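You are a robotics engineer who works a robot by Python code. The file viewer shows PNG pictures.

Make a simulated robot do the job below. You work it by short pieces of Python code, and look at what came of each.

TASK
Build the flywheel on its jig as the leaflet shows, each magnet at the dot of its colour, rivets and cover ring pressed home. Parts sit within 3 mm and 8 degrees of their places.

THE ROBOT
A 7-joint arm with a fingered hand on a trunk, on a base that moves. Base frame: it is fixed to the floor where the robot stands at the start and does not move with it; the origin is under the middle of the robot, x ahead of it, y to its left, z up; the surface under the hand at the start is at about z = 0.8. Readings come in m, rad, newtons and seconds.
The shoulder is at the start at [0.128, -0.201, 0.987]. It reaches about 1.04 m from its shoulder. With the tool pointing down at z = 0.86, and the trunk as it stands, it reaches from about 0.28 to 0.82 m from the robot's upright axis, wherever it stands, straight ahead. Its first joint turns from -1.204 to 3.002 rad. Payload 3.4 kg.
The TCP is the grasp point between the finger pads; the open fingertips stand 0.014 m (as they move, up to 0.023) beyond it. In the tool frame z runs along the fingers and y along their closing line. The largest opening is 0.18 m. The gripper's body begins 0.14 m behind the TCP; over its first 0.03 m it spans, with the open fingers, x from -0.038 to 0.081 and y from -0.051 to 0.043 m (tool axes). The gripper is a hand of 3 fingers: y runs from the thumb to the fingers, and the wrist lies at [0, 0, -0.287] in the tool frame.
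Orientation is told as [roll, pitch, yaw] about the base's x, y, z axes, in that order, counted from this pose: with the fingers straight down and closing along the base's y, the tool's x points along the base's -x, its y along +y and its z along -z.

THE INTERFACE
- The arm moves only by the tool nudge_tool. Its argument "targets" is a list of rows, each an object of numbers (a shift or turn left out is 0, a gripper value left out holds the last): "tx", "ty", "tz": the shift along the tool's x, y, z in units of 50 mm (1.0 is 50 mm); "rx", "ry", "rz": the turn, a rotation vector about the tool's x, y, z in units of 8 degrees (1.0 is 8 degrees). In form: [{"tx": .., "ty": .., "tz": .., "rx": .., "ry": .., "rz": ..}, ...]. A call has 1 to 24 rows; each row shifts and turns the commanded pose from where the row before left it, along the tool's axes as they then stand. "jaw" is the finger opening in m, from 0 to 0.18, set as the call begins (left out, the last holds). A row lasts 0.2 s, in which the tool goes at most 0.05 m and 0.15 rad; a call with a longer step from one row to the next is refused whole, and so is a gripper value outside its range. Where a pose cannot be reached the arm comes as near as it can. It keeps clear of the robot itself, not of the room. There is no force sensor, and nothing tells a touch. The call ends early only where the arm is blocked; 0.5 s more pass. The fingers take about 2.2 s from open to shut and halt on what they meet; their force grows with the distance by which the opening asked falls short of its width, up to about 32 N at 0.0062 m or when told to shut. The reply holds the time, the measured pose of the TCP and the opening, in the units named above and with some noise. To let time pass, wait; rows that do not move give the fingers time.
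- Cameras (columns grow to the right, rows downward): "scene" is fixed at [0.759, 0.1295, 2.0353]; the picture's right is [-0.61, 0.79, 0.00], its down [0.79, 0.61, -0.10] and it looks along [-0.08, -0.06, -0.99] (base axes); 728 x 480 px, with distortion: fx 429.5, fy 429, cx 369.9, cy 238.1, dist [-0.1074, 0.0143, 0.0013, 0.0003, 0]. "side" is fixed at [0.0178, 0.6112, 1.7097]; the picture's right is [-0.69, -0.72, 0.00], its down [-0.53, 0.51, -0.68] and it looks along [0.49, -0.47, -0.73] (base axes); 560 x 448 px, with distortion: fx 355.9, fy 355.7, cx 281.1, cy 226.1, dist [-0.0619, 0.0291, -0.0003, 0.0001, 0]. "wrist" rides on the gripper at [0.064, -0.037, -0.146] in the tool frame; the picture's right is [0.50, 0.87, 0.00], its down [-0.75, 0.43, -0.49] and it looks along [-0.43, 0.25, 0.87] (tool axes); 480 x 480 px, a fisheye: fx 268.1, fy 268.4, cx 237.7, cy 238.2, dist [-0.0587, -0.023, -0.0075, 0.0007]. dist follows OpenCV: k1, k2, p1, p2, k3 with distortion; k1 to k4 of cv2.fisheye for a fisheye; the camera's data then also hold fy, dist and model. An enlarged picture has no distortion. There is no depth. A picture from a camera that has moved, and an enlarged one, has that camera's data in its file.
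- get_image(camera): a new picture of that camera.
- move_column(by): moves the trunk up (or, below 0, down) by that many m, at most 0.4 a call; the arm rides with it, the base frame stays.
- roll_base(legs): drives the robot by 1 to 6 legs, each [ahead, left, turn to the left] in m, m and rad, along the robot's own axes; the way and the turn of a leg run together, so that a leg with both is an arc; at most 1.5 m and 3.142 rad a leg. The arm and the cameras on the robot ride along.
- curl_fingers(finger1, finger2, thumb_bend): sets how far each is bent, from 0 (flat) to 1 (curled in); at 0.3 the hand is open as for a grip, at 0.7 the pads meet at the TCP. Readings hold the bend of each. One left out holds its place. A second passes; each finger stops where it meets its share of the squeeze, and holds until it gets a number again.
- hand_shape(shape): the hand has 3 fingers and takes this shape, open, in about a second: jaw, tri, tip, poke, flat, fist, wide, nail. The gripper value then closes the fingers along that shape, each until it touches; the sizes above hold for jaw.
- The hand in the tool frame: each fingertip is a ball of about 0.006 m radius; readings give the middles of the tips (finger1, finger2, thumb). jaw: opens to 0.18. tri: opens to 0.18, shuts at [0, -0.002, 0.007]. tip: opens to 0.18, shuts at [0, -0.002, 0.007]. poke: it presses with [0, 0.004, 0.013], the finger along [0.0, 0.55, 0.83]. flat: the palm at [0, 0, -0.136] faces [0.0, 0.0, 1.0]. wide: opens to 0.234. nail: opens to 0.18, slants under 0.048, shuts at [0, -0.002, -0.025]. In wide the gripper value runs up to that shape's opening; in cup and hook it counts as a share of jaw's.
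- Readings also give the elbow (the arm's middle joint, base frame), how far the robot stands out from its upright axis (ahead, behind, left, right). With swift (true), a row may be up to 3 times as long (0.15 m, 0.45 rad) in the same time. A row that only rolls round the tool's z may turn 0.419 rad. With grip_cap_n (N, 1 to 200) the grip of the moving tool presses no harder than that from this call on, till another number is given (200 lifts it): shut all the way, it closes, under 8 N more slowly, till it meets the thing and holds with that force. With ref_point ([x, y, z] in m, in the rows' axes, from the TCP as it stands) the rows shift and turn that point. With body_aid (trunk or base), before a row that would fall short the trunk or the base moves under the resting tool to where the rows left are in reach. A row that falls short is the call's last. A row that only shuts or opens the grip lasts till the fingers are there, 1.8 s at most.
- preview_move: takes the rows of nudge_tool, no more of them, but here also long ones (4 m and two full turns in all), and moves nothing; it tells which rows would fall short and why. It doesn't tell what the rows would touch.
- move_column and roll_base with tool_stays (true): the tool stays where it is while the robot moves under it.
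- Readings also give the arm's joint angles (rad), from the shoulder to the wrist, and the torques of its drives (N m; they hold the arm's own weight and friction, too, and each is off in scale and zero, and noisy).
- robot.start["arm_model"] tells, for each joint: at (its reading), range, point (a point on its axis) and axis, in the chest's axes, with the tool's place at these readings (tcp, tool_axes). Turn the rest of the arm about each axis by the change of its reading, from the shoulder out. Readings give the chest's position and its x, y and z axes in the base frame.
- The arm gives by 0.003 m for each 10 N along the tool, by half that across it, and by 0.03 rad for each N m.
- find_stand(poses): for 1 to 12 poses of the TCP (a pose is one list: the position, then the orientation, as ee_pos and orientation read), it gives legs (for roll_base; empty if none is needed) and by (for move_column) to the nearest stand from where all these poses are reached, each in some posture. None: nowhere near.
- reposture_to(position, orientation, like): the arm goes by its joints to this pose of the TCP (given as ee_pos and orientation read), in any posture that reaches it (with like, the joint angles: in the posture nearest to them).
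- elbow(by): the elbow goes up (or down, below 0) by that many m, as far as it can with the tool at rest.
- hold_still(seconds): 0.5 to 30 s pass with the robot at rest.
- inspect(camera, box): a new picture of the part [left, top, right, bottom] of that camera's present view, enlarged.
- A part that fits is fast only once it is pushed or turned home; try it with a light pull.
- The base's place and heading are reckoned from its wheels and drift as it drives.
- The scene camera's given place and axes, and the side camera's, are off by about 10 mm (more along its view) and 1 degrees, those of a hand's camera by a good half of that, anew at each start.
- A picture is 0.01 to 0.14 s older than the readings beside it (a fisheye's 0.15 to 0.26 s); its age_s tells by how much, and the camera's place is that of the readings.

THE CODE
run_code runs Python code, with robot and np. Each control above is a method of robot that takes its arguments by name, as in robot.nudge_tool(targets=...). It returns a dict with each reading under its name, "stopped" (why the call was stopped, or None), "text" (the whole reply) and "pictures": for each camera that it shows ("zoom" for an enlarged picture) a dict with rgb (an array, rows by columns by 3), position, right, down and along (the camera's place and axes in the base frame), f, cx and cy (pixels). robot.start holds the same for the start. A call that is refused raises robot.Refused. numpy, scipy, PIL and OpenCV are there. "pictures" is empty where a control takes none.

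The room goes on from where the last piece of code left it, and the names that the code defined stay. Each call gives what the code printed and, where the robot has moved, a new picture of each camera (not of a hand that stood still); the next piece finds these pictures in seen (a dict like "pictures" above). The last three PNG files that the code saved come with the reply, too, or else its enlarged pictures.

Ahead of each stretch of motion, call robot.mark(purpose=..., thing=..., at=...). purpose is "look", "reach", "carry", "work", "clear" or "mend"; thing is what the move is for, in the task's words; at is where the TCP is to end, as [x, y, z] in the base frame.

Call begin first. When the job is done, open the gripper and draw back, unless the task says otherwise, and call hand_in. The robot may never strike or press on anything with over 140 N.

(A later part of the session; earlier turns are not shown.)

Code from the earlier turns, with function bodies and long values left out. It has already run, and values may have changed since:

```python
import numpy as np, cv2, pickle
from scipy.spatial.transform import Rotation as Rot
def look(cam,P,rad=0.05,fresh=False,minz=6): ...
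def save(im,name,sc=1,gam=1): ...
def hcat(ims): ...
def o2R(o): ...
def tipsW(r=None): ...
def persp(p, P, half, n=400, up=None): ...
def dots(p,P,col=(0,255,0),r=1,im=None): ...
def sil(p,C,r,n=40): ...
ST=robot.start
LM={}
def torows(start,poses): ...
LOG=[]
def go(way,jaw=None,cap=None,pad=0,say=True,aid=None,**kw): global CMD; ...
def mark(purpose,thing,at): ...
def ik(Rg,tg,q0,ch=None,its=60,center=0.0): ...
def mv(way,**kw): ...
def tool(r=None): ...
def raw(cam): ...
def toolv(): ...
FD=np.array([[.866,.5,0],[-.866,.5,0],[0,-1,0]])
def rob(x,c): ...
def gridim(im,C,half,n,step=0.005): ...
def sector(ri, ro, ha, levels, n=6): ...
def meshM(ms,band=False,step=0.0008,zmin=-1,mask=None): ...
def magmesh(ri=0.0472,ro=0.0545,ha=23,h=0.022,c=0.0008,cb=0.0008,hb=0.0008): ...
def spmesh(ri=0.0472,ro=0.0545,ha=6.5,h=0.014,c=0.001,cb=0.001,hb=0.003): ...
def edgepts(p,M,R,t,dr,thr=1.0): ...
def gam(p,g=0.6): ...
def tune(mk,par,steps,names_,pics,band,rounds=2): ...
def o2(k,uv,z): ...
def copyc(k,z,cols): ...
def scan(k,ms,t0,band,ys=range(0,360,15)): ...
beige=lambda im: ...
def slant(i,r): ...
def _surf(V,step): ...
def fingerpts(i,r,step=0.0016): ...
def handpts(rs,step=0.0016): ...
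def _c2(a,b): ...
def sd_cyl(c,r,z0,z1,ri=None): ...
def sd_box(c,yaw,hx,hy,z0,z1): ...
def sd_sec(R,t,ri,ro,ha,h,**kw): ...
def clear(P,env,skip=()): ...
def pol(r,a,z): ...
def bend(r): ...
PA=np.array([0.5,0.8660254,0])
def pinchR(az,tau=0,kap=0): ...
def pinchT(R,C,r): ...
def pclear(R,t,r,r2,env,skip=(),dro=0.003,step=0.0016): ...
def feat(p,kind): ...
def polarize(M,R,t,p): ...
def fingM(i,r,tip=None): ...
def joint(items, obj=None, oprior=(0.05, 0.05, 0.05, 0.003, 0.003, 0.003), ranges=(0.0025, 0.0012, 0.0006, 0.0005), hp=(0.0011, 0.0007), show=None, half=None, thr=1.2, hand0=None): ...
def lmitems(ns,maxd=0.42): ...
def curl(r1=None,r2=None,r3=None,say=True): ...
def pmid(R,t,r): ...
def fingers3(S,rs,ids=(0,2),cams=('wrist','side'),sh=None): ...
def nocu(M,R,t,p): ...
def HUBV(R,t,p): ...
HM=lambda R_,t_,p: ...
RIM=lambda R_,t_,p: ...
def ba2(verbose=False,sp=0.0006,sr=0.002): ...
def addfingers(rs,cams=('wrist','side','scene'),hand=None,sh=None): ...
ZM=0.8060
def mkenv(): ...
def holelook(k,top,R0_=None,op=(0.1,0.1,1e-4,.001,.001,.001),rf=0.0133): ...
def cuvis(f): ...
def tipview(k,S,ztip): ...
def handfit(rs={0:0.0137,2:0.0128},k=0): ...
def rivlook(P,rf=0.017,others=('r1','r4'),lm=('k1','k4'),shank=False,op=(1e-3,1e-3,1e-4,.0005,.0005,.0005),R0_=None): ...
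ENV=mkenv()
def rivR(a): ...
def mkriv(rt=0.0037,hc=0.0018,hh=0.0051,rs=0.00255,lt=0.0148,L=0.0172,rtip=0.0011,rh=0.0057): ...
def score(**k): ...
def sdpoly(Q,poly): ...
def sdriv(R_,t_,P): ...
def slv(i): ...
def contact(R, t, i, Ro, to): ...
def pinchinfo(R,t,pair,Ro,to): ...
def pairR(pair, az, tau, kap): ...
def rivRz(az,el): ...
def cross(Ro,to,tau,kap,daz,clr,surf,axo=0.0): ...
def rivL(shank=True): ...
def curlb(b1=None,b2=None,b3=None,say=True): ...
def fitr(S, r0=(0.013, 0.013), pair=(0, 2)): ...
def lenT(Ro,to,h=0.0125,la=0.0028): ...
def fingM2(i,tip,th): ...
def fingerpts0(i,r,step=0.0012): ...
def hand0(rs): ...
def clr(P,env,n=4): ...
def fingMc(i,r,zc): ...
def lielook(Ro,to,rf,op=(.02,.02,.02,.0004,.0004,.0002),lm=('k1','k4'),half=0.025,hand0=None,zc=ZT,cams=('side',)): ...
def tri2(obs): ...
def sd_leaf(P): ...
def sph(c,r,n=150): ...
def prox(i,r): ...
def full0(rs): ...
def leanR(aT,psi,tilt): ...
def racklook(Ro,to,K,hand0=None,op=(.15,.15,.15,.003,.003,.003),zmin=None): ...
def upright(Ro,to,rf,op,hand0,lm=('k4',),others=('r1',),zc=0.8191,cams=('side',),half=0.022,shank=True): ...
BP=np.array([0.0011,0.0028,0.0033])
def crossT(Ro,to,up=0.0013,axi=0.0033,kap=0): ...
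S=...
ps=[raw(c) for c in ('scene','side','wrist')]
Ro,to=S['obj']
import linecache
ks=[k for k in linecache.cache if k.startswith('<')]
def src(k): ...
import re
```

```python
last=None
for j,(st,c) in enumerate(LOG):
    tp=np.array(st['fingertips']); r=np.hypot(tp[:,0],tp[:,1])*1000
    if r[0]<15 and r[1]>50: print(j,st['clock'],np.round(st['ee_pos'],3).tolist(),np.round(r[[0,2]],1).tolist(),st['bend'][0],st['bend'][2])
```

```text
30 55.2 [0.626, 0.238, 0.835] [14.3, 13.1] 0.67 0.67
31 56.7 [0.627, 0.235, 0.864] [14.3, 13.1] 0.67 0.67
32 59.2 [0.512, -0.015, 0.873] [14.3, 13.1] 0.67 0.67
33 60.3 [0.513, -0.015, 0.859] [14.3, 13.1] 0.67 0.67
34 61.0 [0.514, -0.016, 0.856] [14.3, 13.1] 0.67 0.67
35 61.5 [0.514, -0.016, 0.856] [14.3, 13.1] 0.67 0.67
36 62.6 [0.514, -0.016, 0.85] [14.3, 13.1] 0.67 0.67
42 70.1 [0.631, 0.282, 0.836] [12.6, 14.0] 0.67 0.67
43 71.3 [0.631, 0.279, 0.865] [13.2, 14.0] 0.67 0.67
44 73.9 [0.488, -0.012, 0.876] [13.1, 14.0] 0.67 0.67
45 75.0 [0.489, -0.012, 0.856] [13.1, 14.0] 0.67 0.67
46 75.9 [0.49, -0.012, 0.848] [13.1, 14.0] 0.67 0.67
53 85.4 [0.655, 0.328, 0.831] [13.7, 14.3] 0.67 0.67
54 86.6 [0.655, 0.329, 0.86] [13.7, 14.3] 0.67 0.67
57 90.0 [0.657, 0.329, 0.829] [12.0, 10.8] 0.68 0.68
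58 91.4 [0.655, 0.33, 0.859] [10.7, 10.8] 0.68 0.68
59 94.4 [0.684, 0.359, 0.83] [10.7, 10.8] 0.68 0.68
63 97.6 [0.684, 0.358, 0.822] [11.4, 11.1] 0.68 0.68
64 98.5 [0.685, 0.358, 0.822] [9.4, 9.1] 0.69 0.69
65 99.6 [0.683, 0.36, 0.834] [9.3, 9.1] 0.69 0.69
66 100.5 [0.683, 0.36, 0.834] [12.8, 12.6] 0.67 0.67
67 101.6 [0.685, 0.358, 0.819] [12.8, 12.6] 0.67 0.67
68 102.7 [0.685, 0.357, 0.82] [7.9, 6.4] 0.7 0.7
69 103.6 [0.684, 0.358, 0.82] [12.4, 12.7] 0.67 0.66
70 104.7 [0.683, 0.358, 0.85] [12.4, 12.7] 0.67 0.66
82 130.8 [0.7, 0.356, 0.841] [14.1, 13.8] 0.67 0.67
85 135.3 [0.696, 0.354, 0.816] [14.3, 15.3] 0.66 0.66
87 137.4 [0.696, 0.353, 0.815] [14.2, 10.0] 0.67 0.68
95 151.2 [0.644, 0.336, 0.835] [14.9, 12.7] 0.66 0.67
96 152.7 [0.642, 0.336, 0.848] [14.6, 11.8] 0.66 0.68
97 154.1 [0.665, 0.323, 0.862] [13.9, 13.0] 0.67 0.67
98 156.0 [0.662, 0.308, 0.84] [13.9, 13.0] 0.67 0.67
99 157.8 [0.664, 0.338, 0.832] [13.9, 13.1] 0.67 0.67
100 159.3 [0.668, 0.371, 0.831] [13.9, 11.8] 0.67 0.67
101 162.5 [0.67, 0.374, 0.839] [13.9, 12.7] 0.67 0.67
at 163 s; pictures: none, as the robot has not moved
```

```python
rr=fitr(S,(0.0150,0.0150)); print(rr)
Ro,to=S['obj']
S=lielook(Ro,to,(rr[0][0]/1000,rr[1][0]/1000),op=(.02,.02,.03,.0005,.0005,.0002),hand0=S['hand'][1],lm=('k1','k2','k3','k4'),zc=ZM); R,t=S['hand']; Ro,to=S['obj']
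print('hand vs reading',t-tool()[1])
def crossT2(Ro,to,up=0.0013,axi=0.0033,kap=0,tau=0,r=0.0128):
    ax=Ro[:,2]; n_=np.cross(np.cross(ax,[0,0,1]),ax); n_/=np.linalg.norm(n_); R=pinchR(np.degrees(np.arctan2(ax[1],ax[0]))+180,tau,kap)
    return R,pinchT(R,to-ax*axi+n_*up,r)-R@PA*0.0002
E2=dict(ENV); E2['riv']=lambda P:sdriv(Ro,to,P)[0]
for kap,tau in ((-3.5,0),(-3.5,5),(-3.5,10),(-3.5,-5),(-5,10),(0,0)):
    RG,TG=crossT2(Ro,to,0.0010,kap=kap,tau=tau)
    q,e,m=ik(RG,TG-BP,ST['joint angles'],center=0.05)
    r=robot.preview_move(targets=torows(tool(),[(RG,TG)]))
    print(kap,tau,'wrist off',np.round(-RG[:,2],3),'err %.4f'%e,np.round(m[[1,3]],3),clr(hand0([0.0158,0.096,0.0153])@RG.T+TG,E2,3),r['text'][:100])
```

```text
[(np.float64(15.69), np.float64(-0.24)), (np.float64(14.62), np.float64(0.6))]
[(113, 0.09), (26, 0.04), (88, 0.18), (80, 0.38), (30, 0.09), (30, 0.08), (30, 0.1)] [ 5.4 -1.2  1.1  0.9  2.2 -1.1]
top [0.6679 0.3756 0.8124] az 86.7 el 17.3 bias [0.0003 0.0012 0.01  ] [  41.    20.6 -113.3]
hand vs reading [ 0.0007  0.0024 -0.0017]
-3.5 0 wrist off [ 0.061 -0.004  0.998] err 0.0015 [0.    0.502] [(0.6, 'mat'), (1.6, 'riv'), (5.3, 'table')] would fall short: row 1 (row 1: joint 2 at its end (1 is at the shoulder); short by 0.008 m and 0.07
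-3.5 5 wrist off [ 0.056 -0.09   0.994] err 0.0000 [0.095 0.653] [(0.5, 'mat'), (1.6, 'riv'), (4.6, 'rack')] every row is in reach
fingertips at the last pose, as now bent (base frame): [[0.654, 0.372, 0.812],
-3.5 10 wrist off [ 0.051 -0.177  0.983] err 0.0000 [0.183 0.78 ] [(0.4, 'mat'), (1.6, 'riv'), (3.3, 'rack')] every row is in reach
fingertips at the last pose, as now bent (base frame): [[0.654, 0.372, 0.812],
-3.5 -5 wrist off [0.066 0.083 0.994] err 0.0267 [0.    0.523] [(-2.8, 'table'), (0.7, 'mat'), (1.6, 'riv')] would fall short: row 1 (row 1: joint 2 at its end (1 is at the shoulder); short by 0.019 m and 0.19
-5 10 wrist off [ 0.077 -0.178  0.981] err 0.0000 [0.172 0.742] [(0.1, 'mat'), (1.6, 'riv'), (3.6, 'rack')] every row is in reach
fingertips at the last pose, as now bent (base frame): [[0.654, 0.372, 0.812],
0 0 wrist off [-0. -0.  1.] err 0.0000 [0.026 0.603] [(0.5, 'mat'), (1.7, 'riv'), (5.2, 'rack')] every row is in reach
fingertips at the last pose, as now bent (base frame): [[0.654, 0.372, 0.811],
at 163 s; pictures: scene, wrist, side, a.png
```

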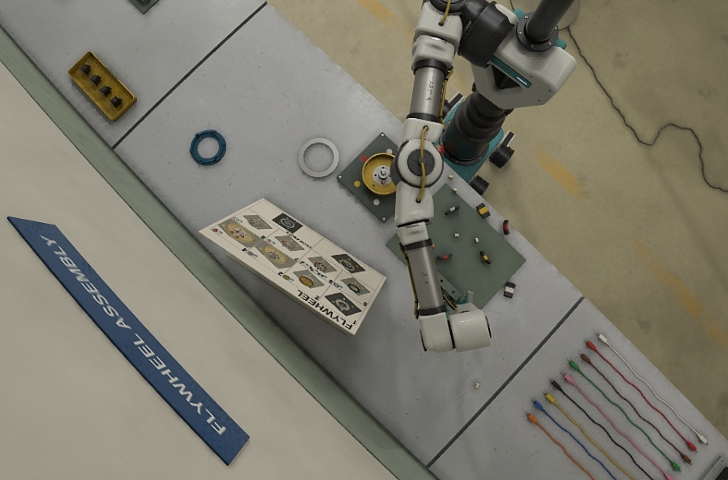

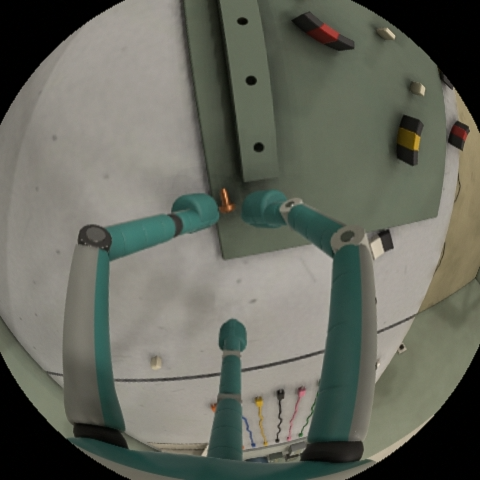

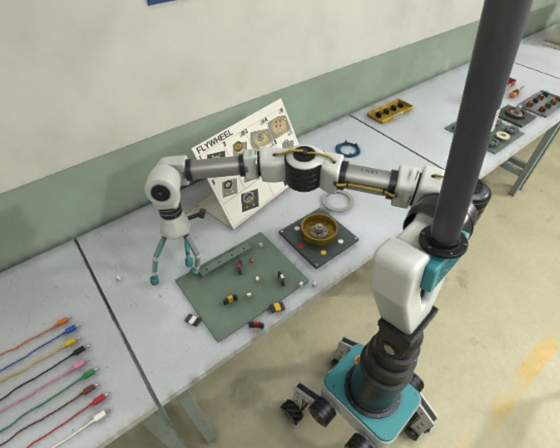

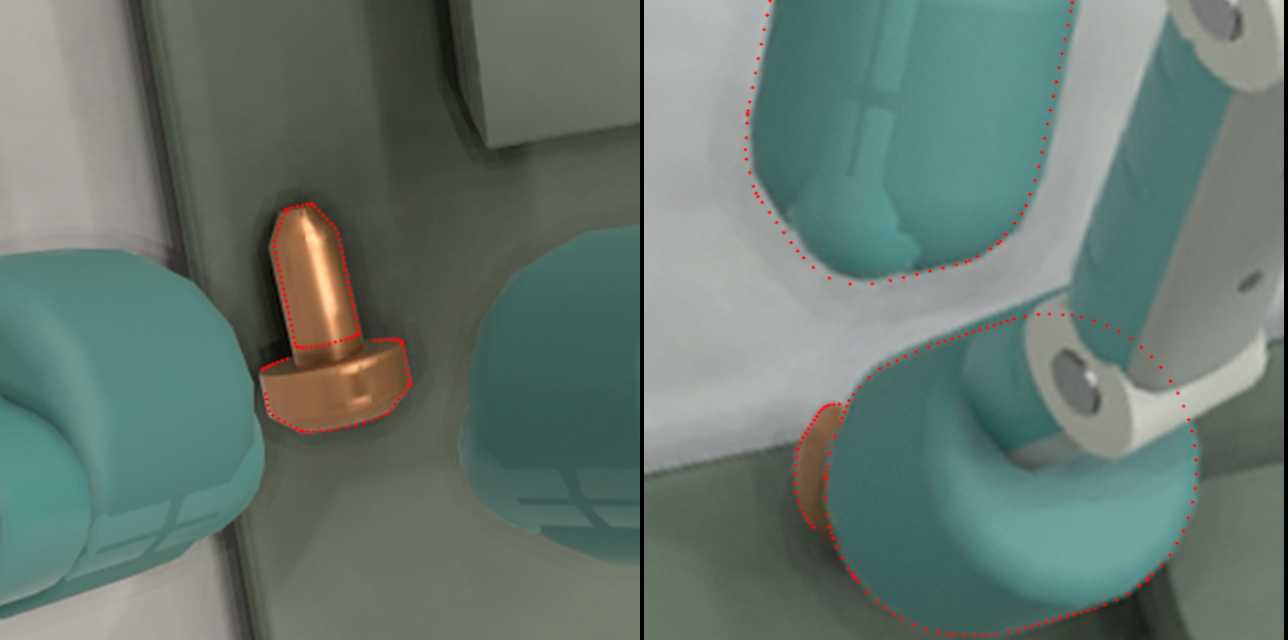

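```python
r=robot.preview_move(targets=[dict(tx=0.0)]); print(r['text']); print({k:v for k,v in r.items() if k not in('text','pictures')})
print(tipsW())
for j in (-6,-5,-4,-3,-2,-1):
    st,c=LOG[j]; print(np.round((np.array(st['ee_pos'])-c[1])*1000,1),np.round(Rot.from_matrix(o2R(st['orientation'])@c[0].T).as_rotvec()*1000,1))
print([np.round((np.array(st['ee_pos'])-c[1])*1000,0).tolist() for st,c in LOG[::4]])
```

```text
every row is in reach
fingertips at the last pose, as now bent (base frame): [[0.653, 0.37, 0.833], [0.688, 0.468, 0.834], [0.679, 0.365, 0.83]]
{'stopped': None, 'every row is in reach': '', 'fingertips at the last pose, as now bent (base frame)': [[0.653, 0.37, 0.833], [0.688, 0.468, 0.834], [0.679, 0.365, 0.83]]}
[[0.6538 0.3704 0.8332]
 [0.6892 0.4676 0.8343]
 [0.6793 0.3642 0.8298]]
[0.4 0.7 4.3] [ 1.7 -3.7  4. ]
[-1.3  0.9  4.9] [ 3.9 -6.8  1.2]
[-0.6  1.1  4.7] [ 3.9 -6.8  1.2]
[-1.4  2.1  4.5] [ 1.9 -5.9  2.5]
[-0.3 -1.1 11.6] [  35.4   21.5 -114.8]
[-0.3 -1.2 11.7] [  35.4   21.5 -114.8]
[[-1.0, 0.0, -0.0], [-3.0, 1.0, 3.0], [-2.0, 3.0, 3.0], [-1.0, 1.0, 1.0], [-1.0, 2.0, 4.0], [-1.0, 0.0, 5.0], [-1.0, 1.0, 4.0], [-0.0, 2.0, 3.0], [-3.0, 0.0, 2.0], [-0.0, -0.0, 4.0], [0.0, 1.0, 4.0], [-1.0, 1.0, 4.0], [-1.0, 2.0, 2.0], [-2.0, 1.0, 5.0], [0.0, 1.0, 4.0], [-1.0, 1.0, 5.0], [-1.0, -0.0, 5.0], [-0.0, 1.0, 5.0], [-1.0, 0.0, 5.0], [-1.0, 1.0, 6.0], [-1.0, 1.0, 6.0], [-1.0, 1.0, 4.0], [0.0, 1.0, 6.0], [-1.0, 2.0, 5.0], [-1.0, 2.0, 4.0], [-1.0, 2.0, 5.0]]
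at 163 s; pictures: scene, wrist, side
```

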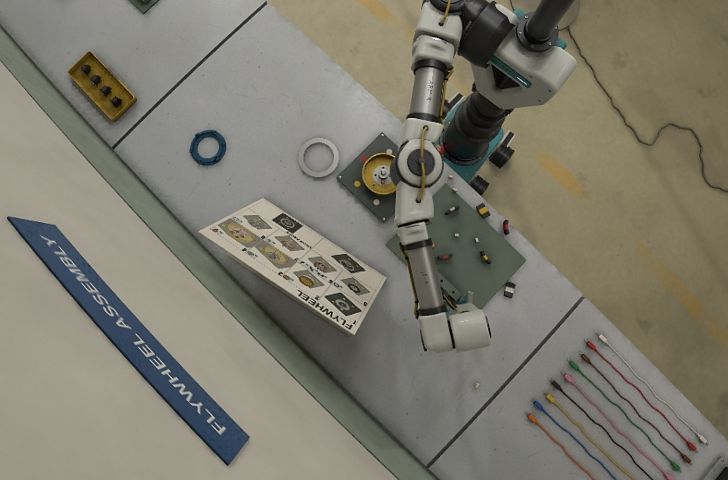

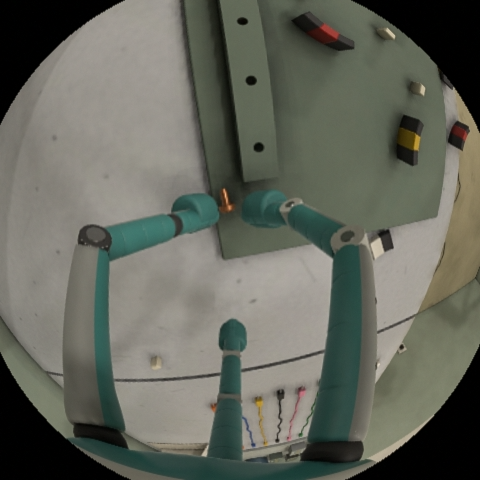

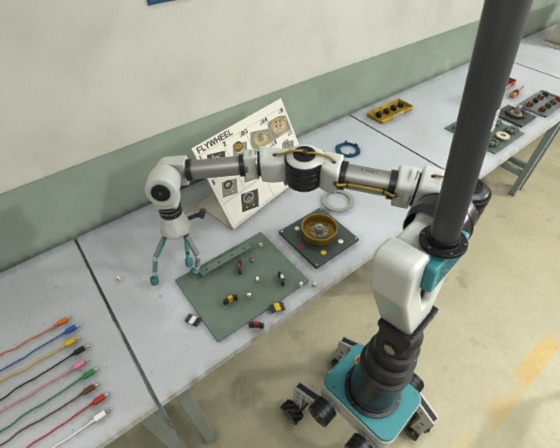

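```python
CMD=tool(); BP=S['hand'][1]-CMD[1]; BR=np.zeros(3)
RG,TG=crossT2(Ro,to,0.0012,kap=-3.5,tau=2.5)
mark('mend','rivet',TG)
mv([(TG+[0,0,0.007],RG,0.4)],pad=3)
rr=fitr(S,(0.0156,0.0148)); print(rr)
S=lielook(Ro,to,(rr[0][0]/1000,rr[1][0]/1000),op=(.02,.02,.03,.0005,.0005,.00015),hand0=CMD[1]+BP,lm=('k1','k2','k3','k4'),zc=ZM); R,t=S['hand']; Ro,to=S['obj']
RG,TG=crossT2(Ro,to,0.0012,kap=-3.5,tau=2.5); print((TG-t)*1000,Rot.from_matrix(RG@R.T).as_rotvec()*1000)
for i in (0,2): print('ball z above mat',(t+R@(FD[i]*0.0135+[0,0,0.007]))[2]-ZM)
```

```text
t=164.9 pos [0.6672 0.3769 0.8296] yaw 56.86 | err mm [-0.8  1.2  1.1] mrad [1.9 1.5 1.8] w 0.0115 stop None
   q [1.728, -0.358, -1.702, 0.623, -1.375, 1.497, 1.552] tips [[12.8, 8.2, 7.9], [-82.7, 47.8, 8.0], [0.2, -15.0, 7.3]] bend [0.66, 0.3, 0.66]
[(np.float64(15.63), np.float64(-0.28)), (np.float64(14.61), np.float64(0.65))]
[(120, 0.1), (52, 0.04), (87, 0.19), (88, 0.36), (30, 0.09), (30, 0.08), (30, 0.08)] [ 2.2 -0.7 -0.2  1.3  0.4 -1.4]
top [0.6678 0.3757 0.8124] az 86.7 el 16.7 bias [ 0.0005  0.0019 -0.0012] [3.5 0.9 0.8]
[ 0.1617  0.5623 -7.4923] [-3.4513 -0.9194 -0.6442]
ball z above mat 0.014778838551870566
ball z above mat 0.013326877147981198
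at 165 s; pictures: scene, wrist, side, a.png
```

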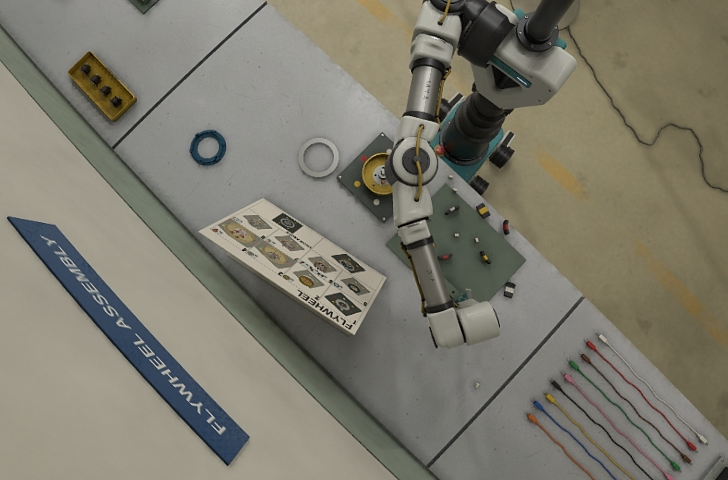

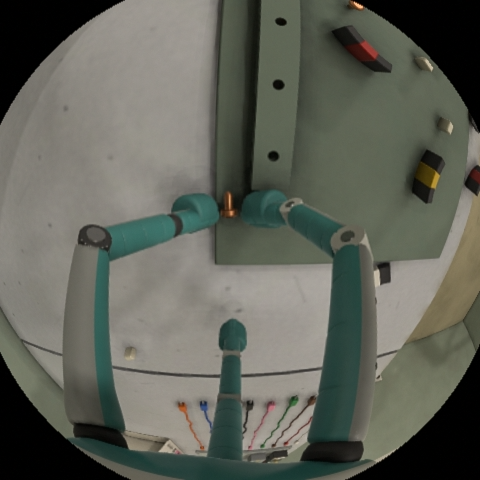

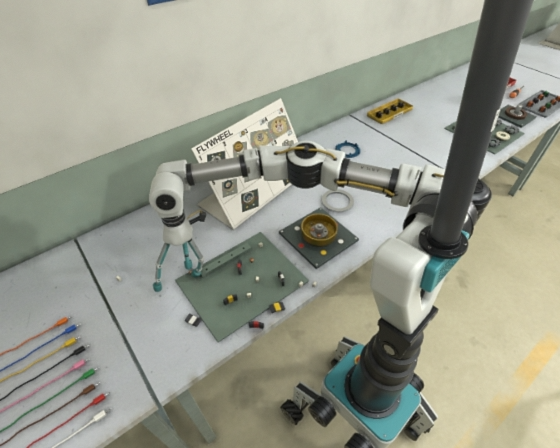

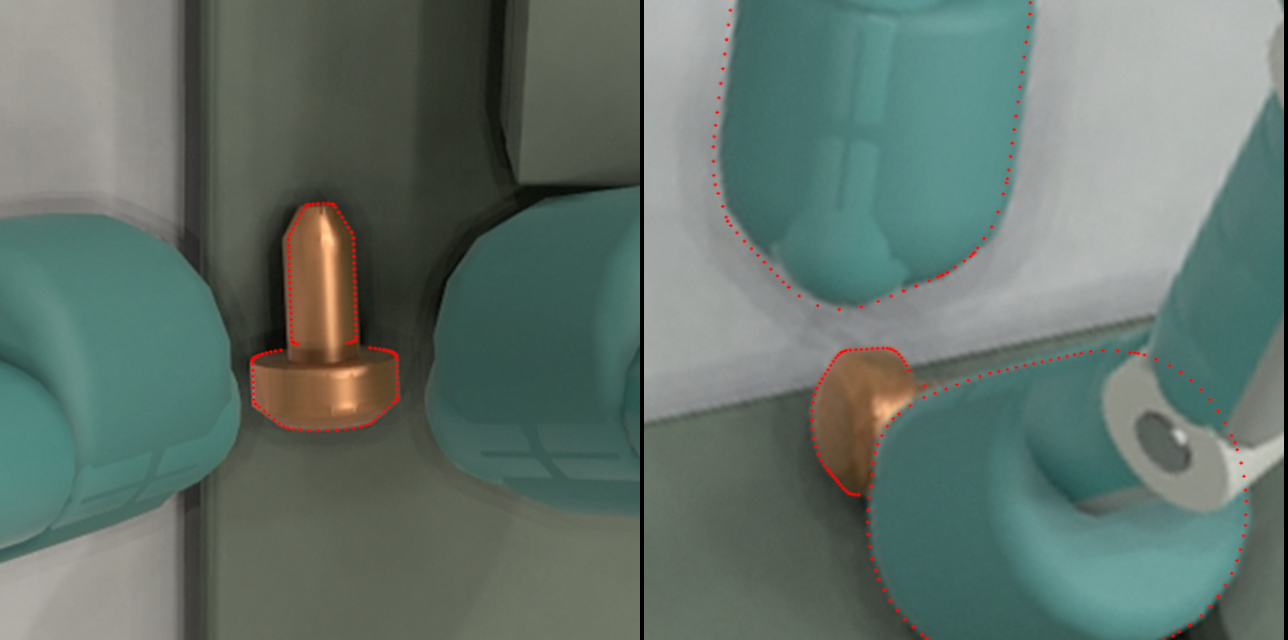

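```python
go([(CMD[1]+[0.0002,0.0005,-0.0075],CMD[0],0.15)],pad=3)
rr=fitr(S,(0.0156,0.0148)); print(rr)
S=lielook(Ro,to,(rr[0][0]/1000,rr[1][0]/1000),op=(.02,.02,.03,.0005,.0005,.00015),hand0=CMD[1]+[0.0005,0.0019,-0.0012],lm=('k1','k2','k3','k4'),zc=ZM); R,t=S['hand']; Ro,to=S['obj']
RG,TG=crossT2(Ro,to,0.0012,kap=-3.5,tau=2.5); print((TG-t)*1000,Rot.from_matrix(RG@R.T).as_rotvec()*1000)
for i in (0,2):
    B=t+R@(FD[i]*0.0128+[0,0,0.007]); q=(B-to)@Ro; print(i,'z above mat %.1f'%((B[2]-ZM)*1000),'axial %.1f'%(q[2]*1000),'radial %.1f'%(np.hypot(q[0],q[1])*1000),'up %.1f'%((B-(to+Ro[:,2]*q[2]))[2]*1000))
print(ST['joint torques'])
```

```text
t=166.0 pos [0.668  0.3758 0.8215] yaw 56.79 | err mm [-0.2 -0.4  0.5] mrad [0.4 4.8 0.8] w 0.0115 stop None
   q [1.717, -0.36, -1.707, 0.621, -1.379, 1.489, 1.55] tips [[12.8, 8.2, 7.9], [-82.7, 47.8, 8.0], [0.2, -15.0, 7.3]] bend [0.66, 0.3, 0.66]
[(np.float64(15.5), np.float64(-0.55)), (np.float64(14.67), np.float64(0.66))]
[(119, 0.14), (53, 0.04), (78, 0.21), (66, 0.39), (30, 0.1), (30, 0.06), (30, 0.08)] [ 3.4 -0.9 -0.1  1.   2.8 -1.3]
top [0.6679 0.3757 0.8124] az 87.0 el 15.5 bias [ 0.0005  0.0012 -0.001 ] [3.  3.1 0.9]
[-0.0421  0.7782 -0.1039] [-2.9583 -3.1097  3.9966]
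0 z above mat 7.5 axial -3.8 radial 11.0 up 2.1
2 z above mat 6.1 axial -4.2 radial 11.3 up 0.8
[24.18, -0.63, 6.66, -0.72, 0.83, 0.02, 0.05]
at 166 s; pictures: scene, wrist, side, a.png
```

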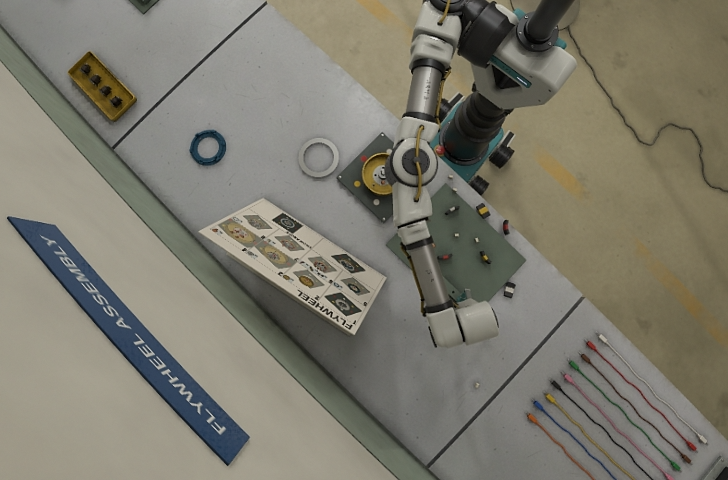

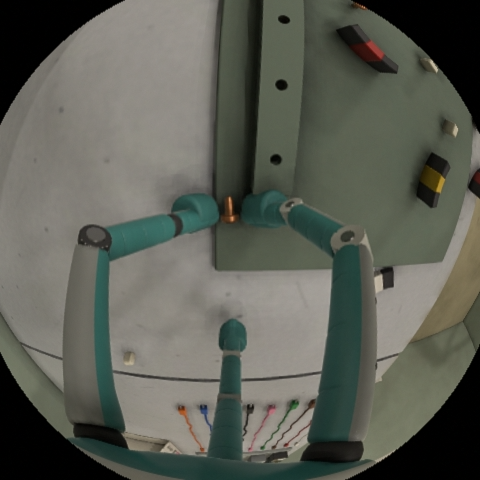

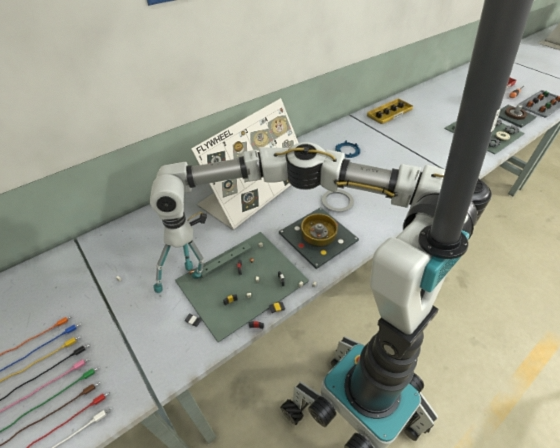

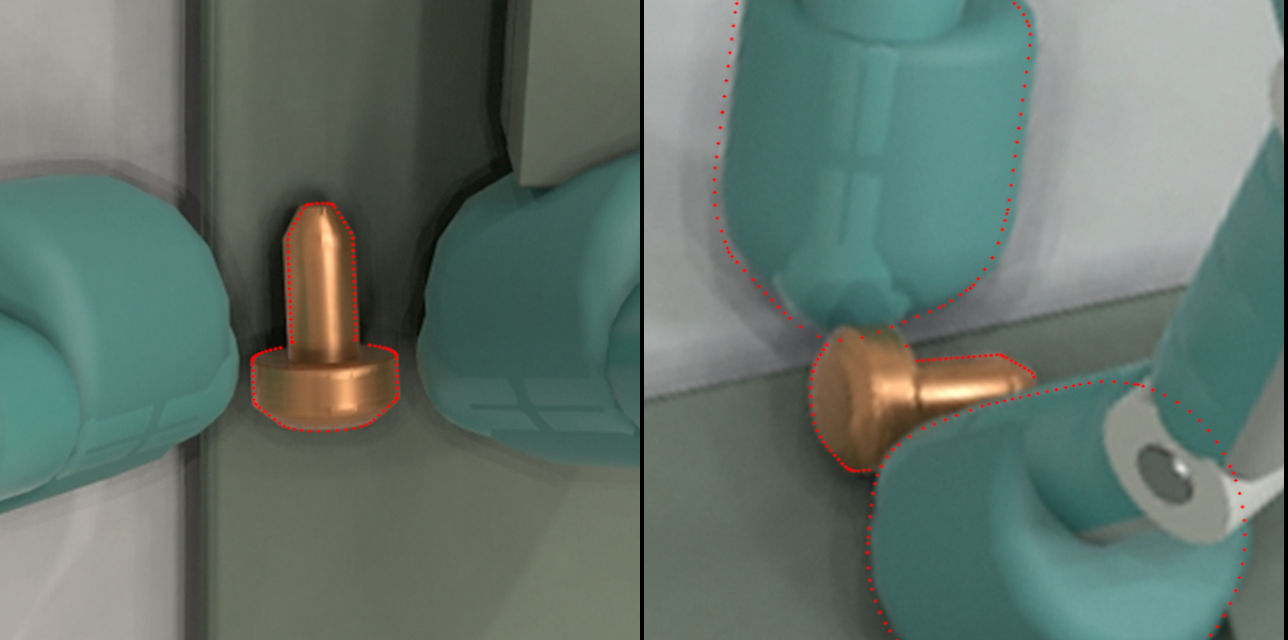

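```python
curlb(0.681,None,0.681)
raw('wrist'); R,t=toolv(); c=pmid(R,t,0.0134)
pw=look('wrist',c,0.018); q=persp(pw,c,0.017,900); im=q['rgb'].copy()
for i,r_ in ((0,0.0134),(2,0.0134)): im=dots(q,sil(q,t+R@(FD[i]*r_+[0,0,0.007]),0.006),(255,0,0),im=im)
save(hcat([im,persp(look('side',c,0.035),c+[0,0,0.003],0.022,900,up=[0,0,1])]),'a.png',gam=0.7); print(ST['joint torques'])
print(fitr(S,(0.013,0.012)))
```

```text
t=167.5 pos [0.6675 0.3763 0.8216] yaw 56.79 | err mm [-0.7  0.1  0.6] mrad [1.3 4.3 0.8] w 0.004 stop None
   q [1.717, -0.36, -1.707, 0.621, -1.379, 1.489, 1.55] tips [[11.0, 6.0, 7.9], [-82.7, 47.8, 8.0], [0.1, -9.3, 6.6]] bend [0.67, 0.3, 0.68]
[24.12, -0.17, 6.04, -0.74, 0.75, 0.24, 0.08]
[(np.float64(12.28), np.float64(0.45)), (np.float64(8.58), np.float64(0.55))]
at 167 s; pictures: scene, wrist, side, a.png
```

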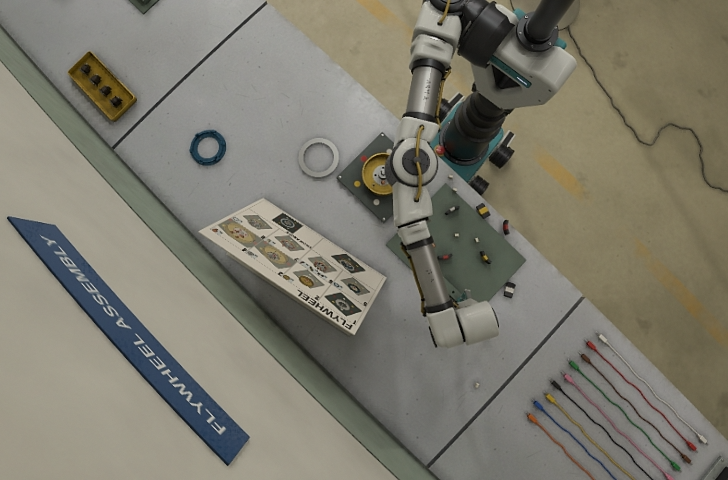

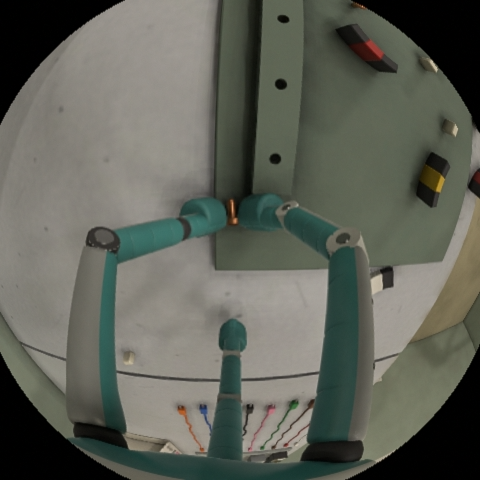

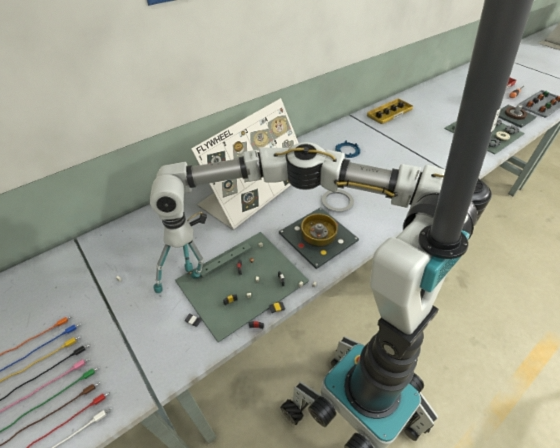

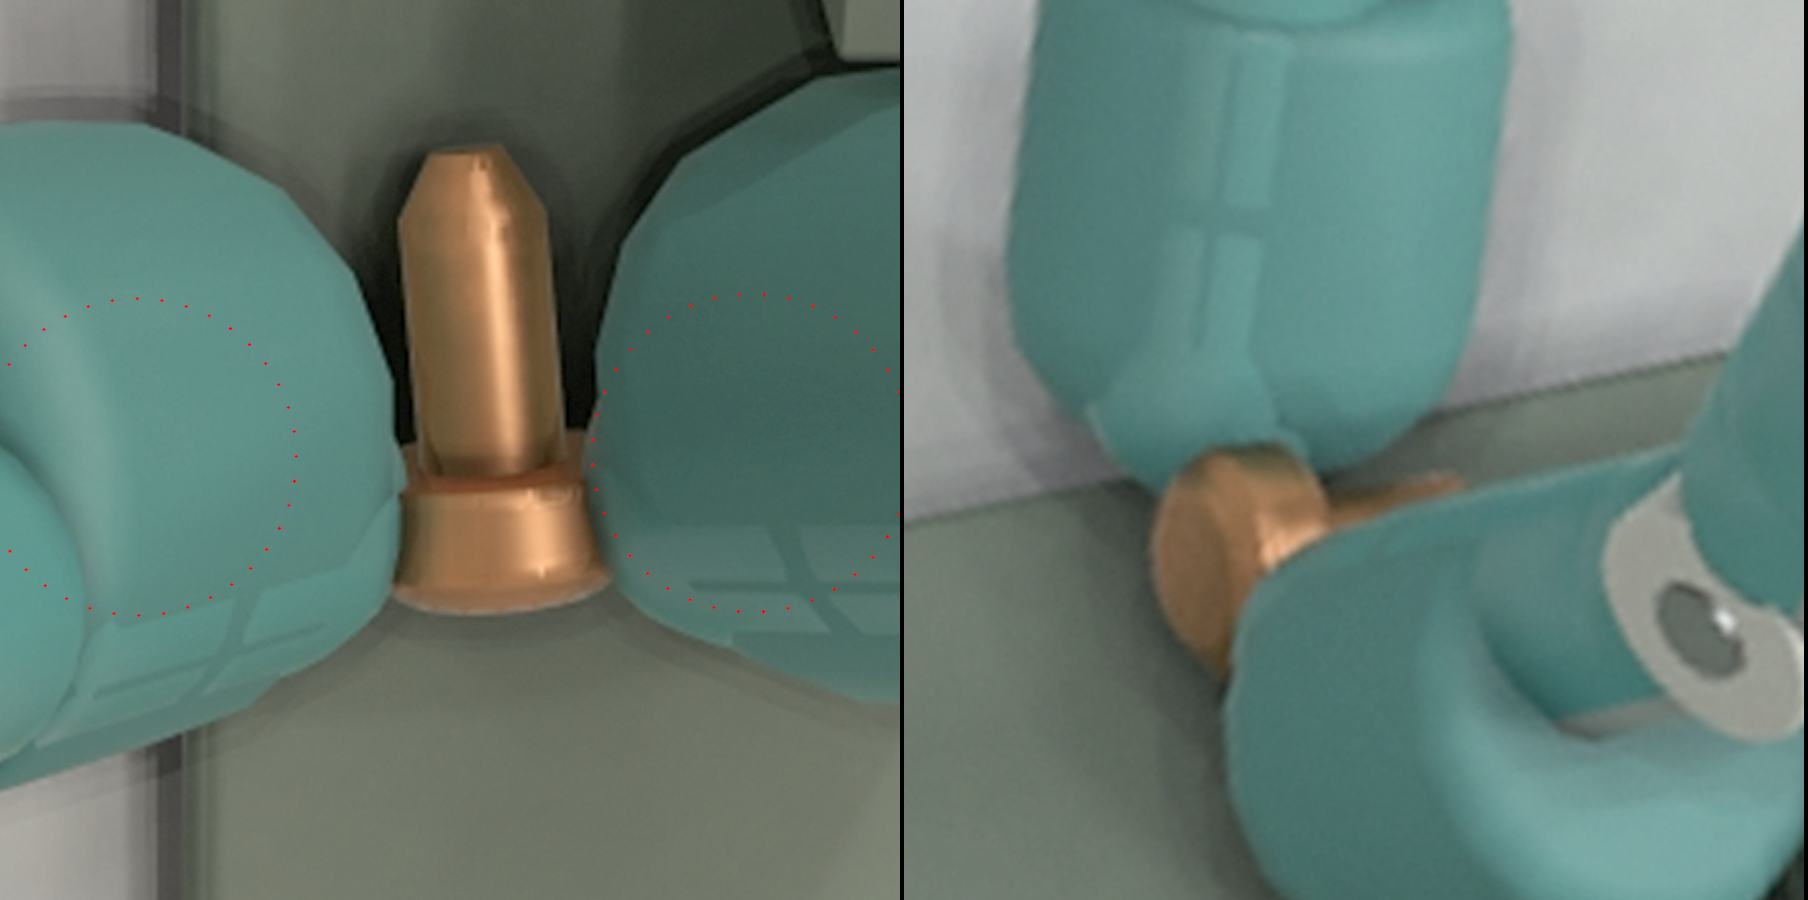

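```python
mark('mend','rivet',LM['k1']+[0,0,0.015])
go([(CMD[1]+[0,0,0.009],CMD[0],0.2)],pad=3)
raw('wrist'); R,t=toolv(); c=pmid(R,t,0.0134)
pw=look('wrist',c,0.018); q=persp(pw,c,0.017,900); im=q['rgb'].copy()
save(hcat([im,persp(look('side',c,0.035),c+[0,0,0.000],0.022,900,up=[0,0,1])]),'a.png',gam=0.7)
```

```text
t=168.6 pos [0.6669 0.3758 0.8309] yaw 56.79 | err mm [-1.3 -0.4  0.9] mrad [1.3 4.3 0.8] w 0.0046 stop None
   q [1.73, -0.358, -1.7, 0.625, -1.374, 1.499, 1.553] tips [[8.9, 3.4, 7.5], [-82.7, 47.8, 8.0], [0.4, -13.5, 7.5]] bend [0.69, 0.3, 0.67]
at 169 s; pictures: scene, wrist, side, a.png
```

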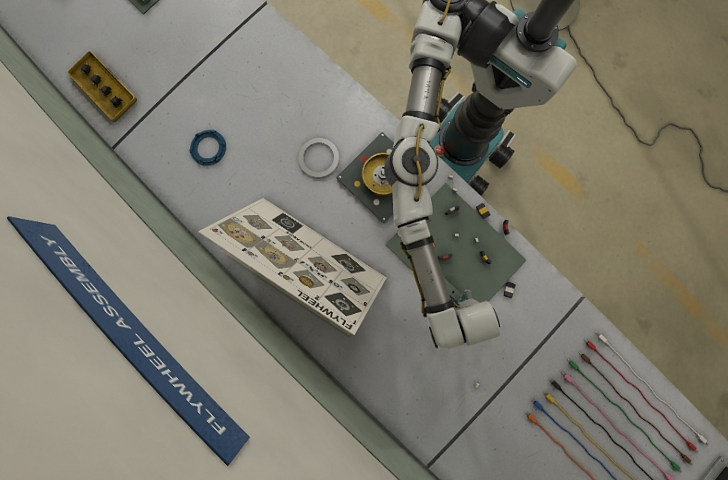

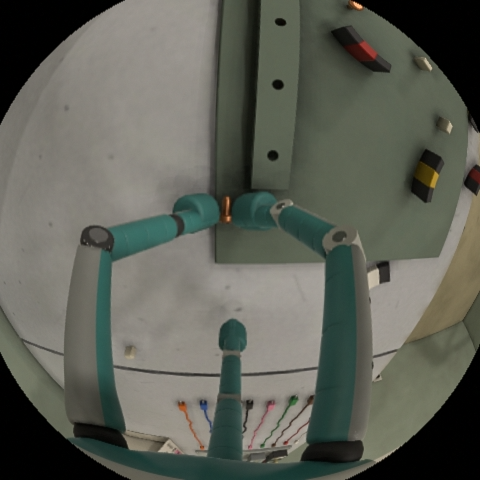

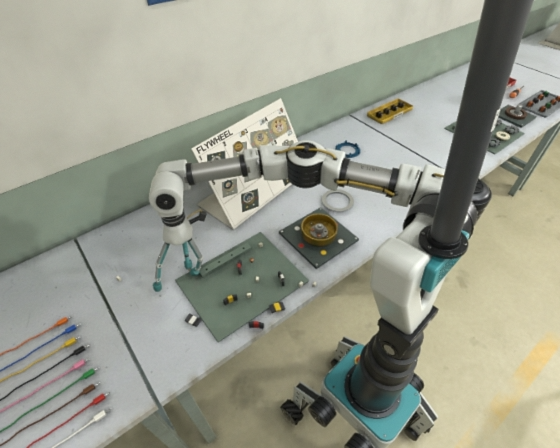

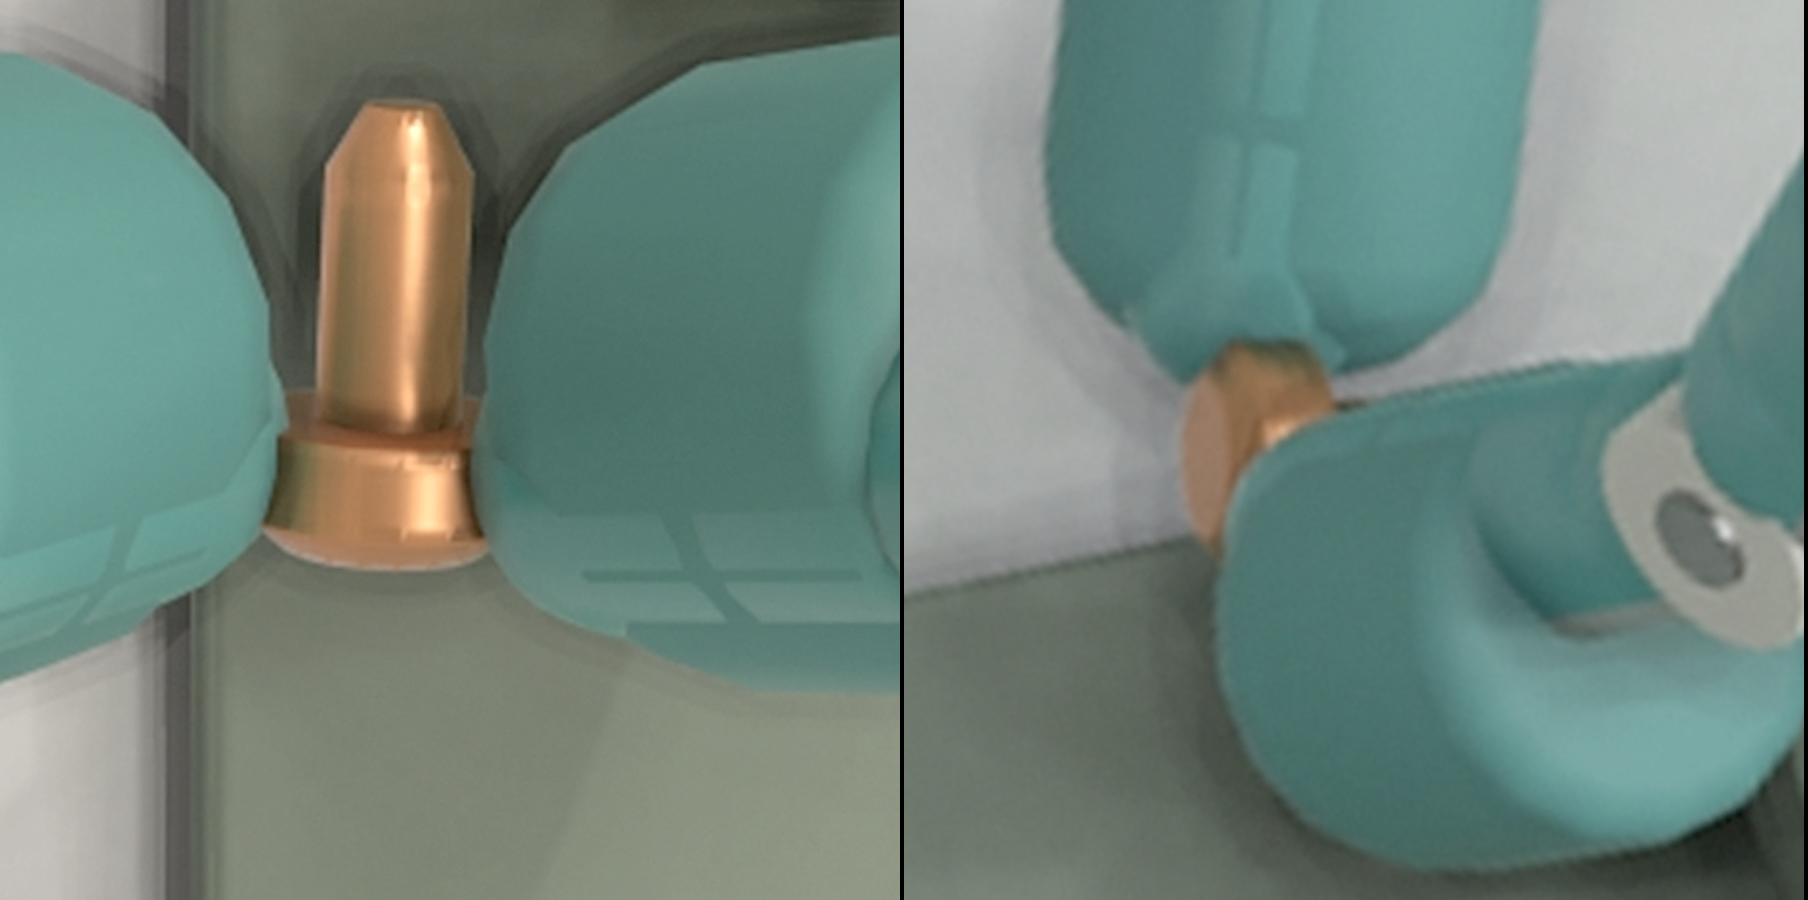

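```python
raw('wrist'); R,t=toolv(); sh=[]; th=CMD[1]+[0.0003,0.0013,-0.0008]
c=pmid(R,th,0.0115)+[0.0025,0,0]; a=rivRz(85,10); t0=c+a[:,2]*0.0035
pw=look('wrist',c,0.025); pd=look('side',c,0.04)
items=[(feat(pw,'cu'),rivL(),'obj'),(feat(pd,'cu'),cuvis(rivL()),'obj'),(feat(pd,'teal'),fingM(2,0.0131),'hand',0.0005)]+lmitems(('k1','k2','k3','k4'))
S=joint(items,(a,t0),oprior=(.2,.2,.2,.003,.003,.002),show=sh,hp=(0.002,0.0008),half=0.02,ranges=(0.003,0.002,0.001,0.0005),hand0=th)
R,t=S['hand']; Ro,to=S['obj']; print(S['fit'],t-CMD[1]); print('top',to,'az %.1f el %.1f'%(np.degrees(np.arctan2(Ro[1,2],Ro[0,2])),np.degrees(np.arcsin(Ro[2,2]))))
RI=(R.T@Ro,R.T@(to-t)); print(RI[0][:,2],RI[1], 'band centre in tool',RI[1]-RI[0][:,2]*0.0034, S['sd'][6:])
save(hcat(sh[:2]),'a.png',gam=0.8)
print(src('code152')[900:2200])
```

```text
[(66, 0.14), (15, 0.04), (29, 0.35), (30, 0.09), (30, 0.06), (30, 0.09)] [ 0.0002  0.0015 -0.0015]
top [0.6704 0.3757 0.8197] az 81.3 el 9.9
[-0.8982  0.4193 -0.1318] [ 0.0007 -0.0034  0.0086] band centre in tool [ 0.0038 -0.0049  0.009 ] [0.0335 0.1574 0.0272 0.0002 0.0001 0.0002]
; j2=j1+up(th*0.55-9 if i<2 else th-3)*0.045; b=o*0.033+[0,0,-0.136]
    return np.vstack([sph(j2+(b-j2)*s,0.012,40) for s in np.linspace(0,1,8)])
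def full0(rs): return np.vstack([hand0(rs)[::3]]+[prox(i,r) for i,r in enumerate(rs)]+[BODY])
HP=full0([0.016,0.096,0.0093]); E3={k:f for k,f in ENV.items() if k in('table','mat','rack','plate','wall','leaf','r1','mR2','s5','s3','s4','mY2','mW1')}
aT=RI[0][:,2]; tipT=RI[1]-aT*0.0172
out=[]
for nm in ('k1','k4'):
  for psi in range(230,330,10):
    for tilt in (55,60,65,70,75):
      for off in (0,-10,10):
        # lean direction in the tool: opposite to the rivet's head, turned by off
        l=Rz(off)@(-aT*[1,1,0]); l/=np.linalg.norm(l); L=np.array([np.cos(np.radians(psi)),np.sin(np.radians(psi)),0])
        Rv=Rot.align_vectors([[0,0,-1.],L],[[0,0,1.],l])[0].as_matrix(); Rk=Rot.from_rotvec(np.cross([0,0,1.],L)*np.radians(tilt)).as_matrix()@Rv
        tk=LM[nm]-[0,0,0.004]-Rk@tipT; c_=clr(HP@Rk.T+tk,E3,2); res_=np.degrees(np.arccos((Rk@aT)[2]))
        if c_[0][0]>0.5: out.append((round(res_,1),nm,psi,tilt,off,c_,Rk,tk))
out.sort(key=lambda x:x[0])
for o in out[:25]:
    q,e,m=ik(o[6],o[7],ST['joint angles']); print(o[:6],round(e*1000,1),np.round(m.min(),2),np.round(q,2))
at 169 s; pictures: a.png
```

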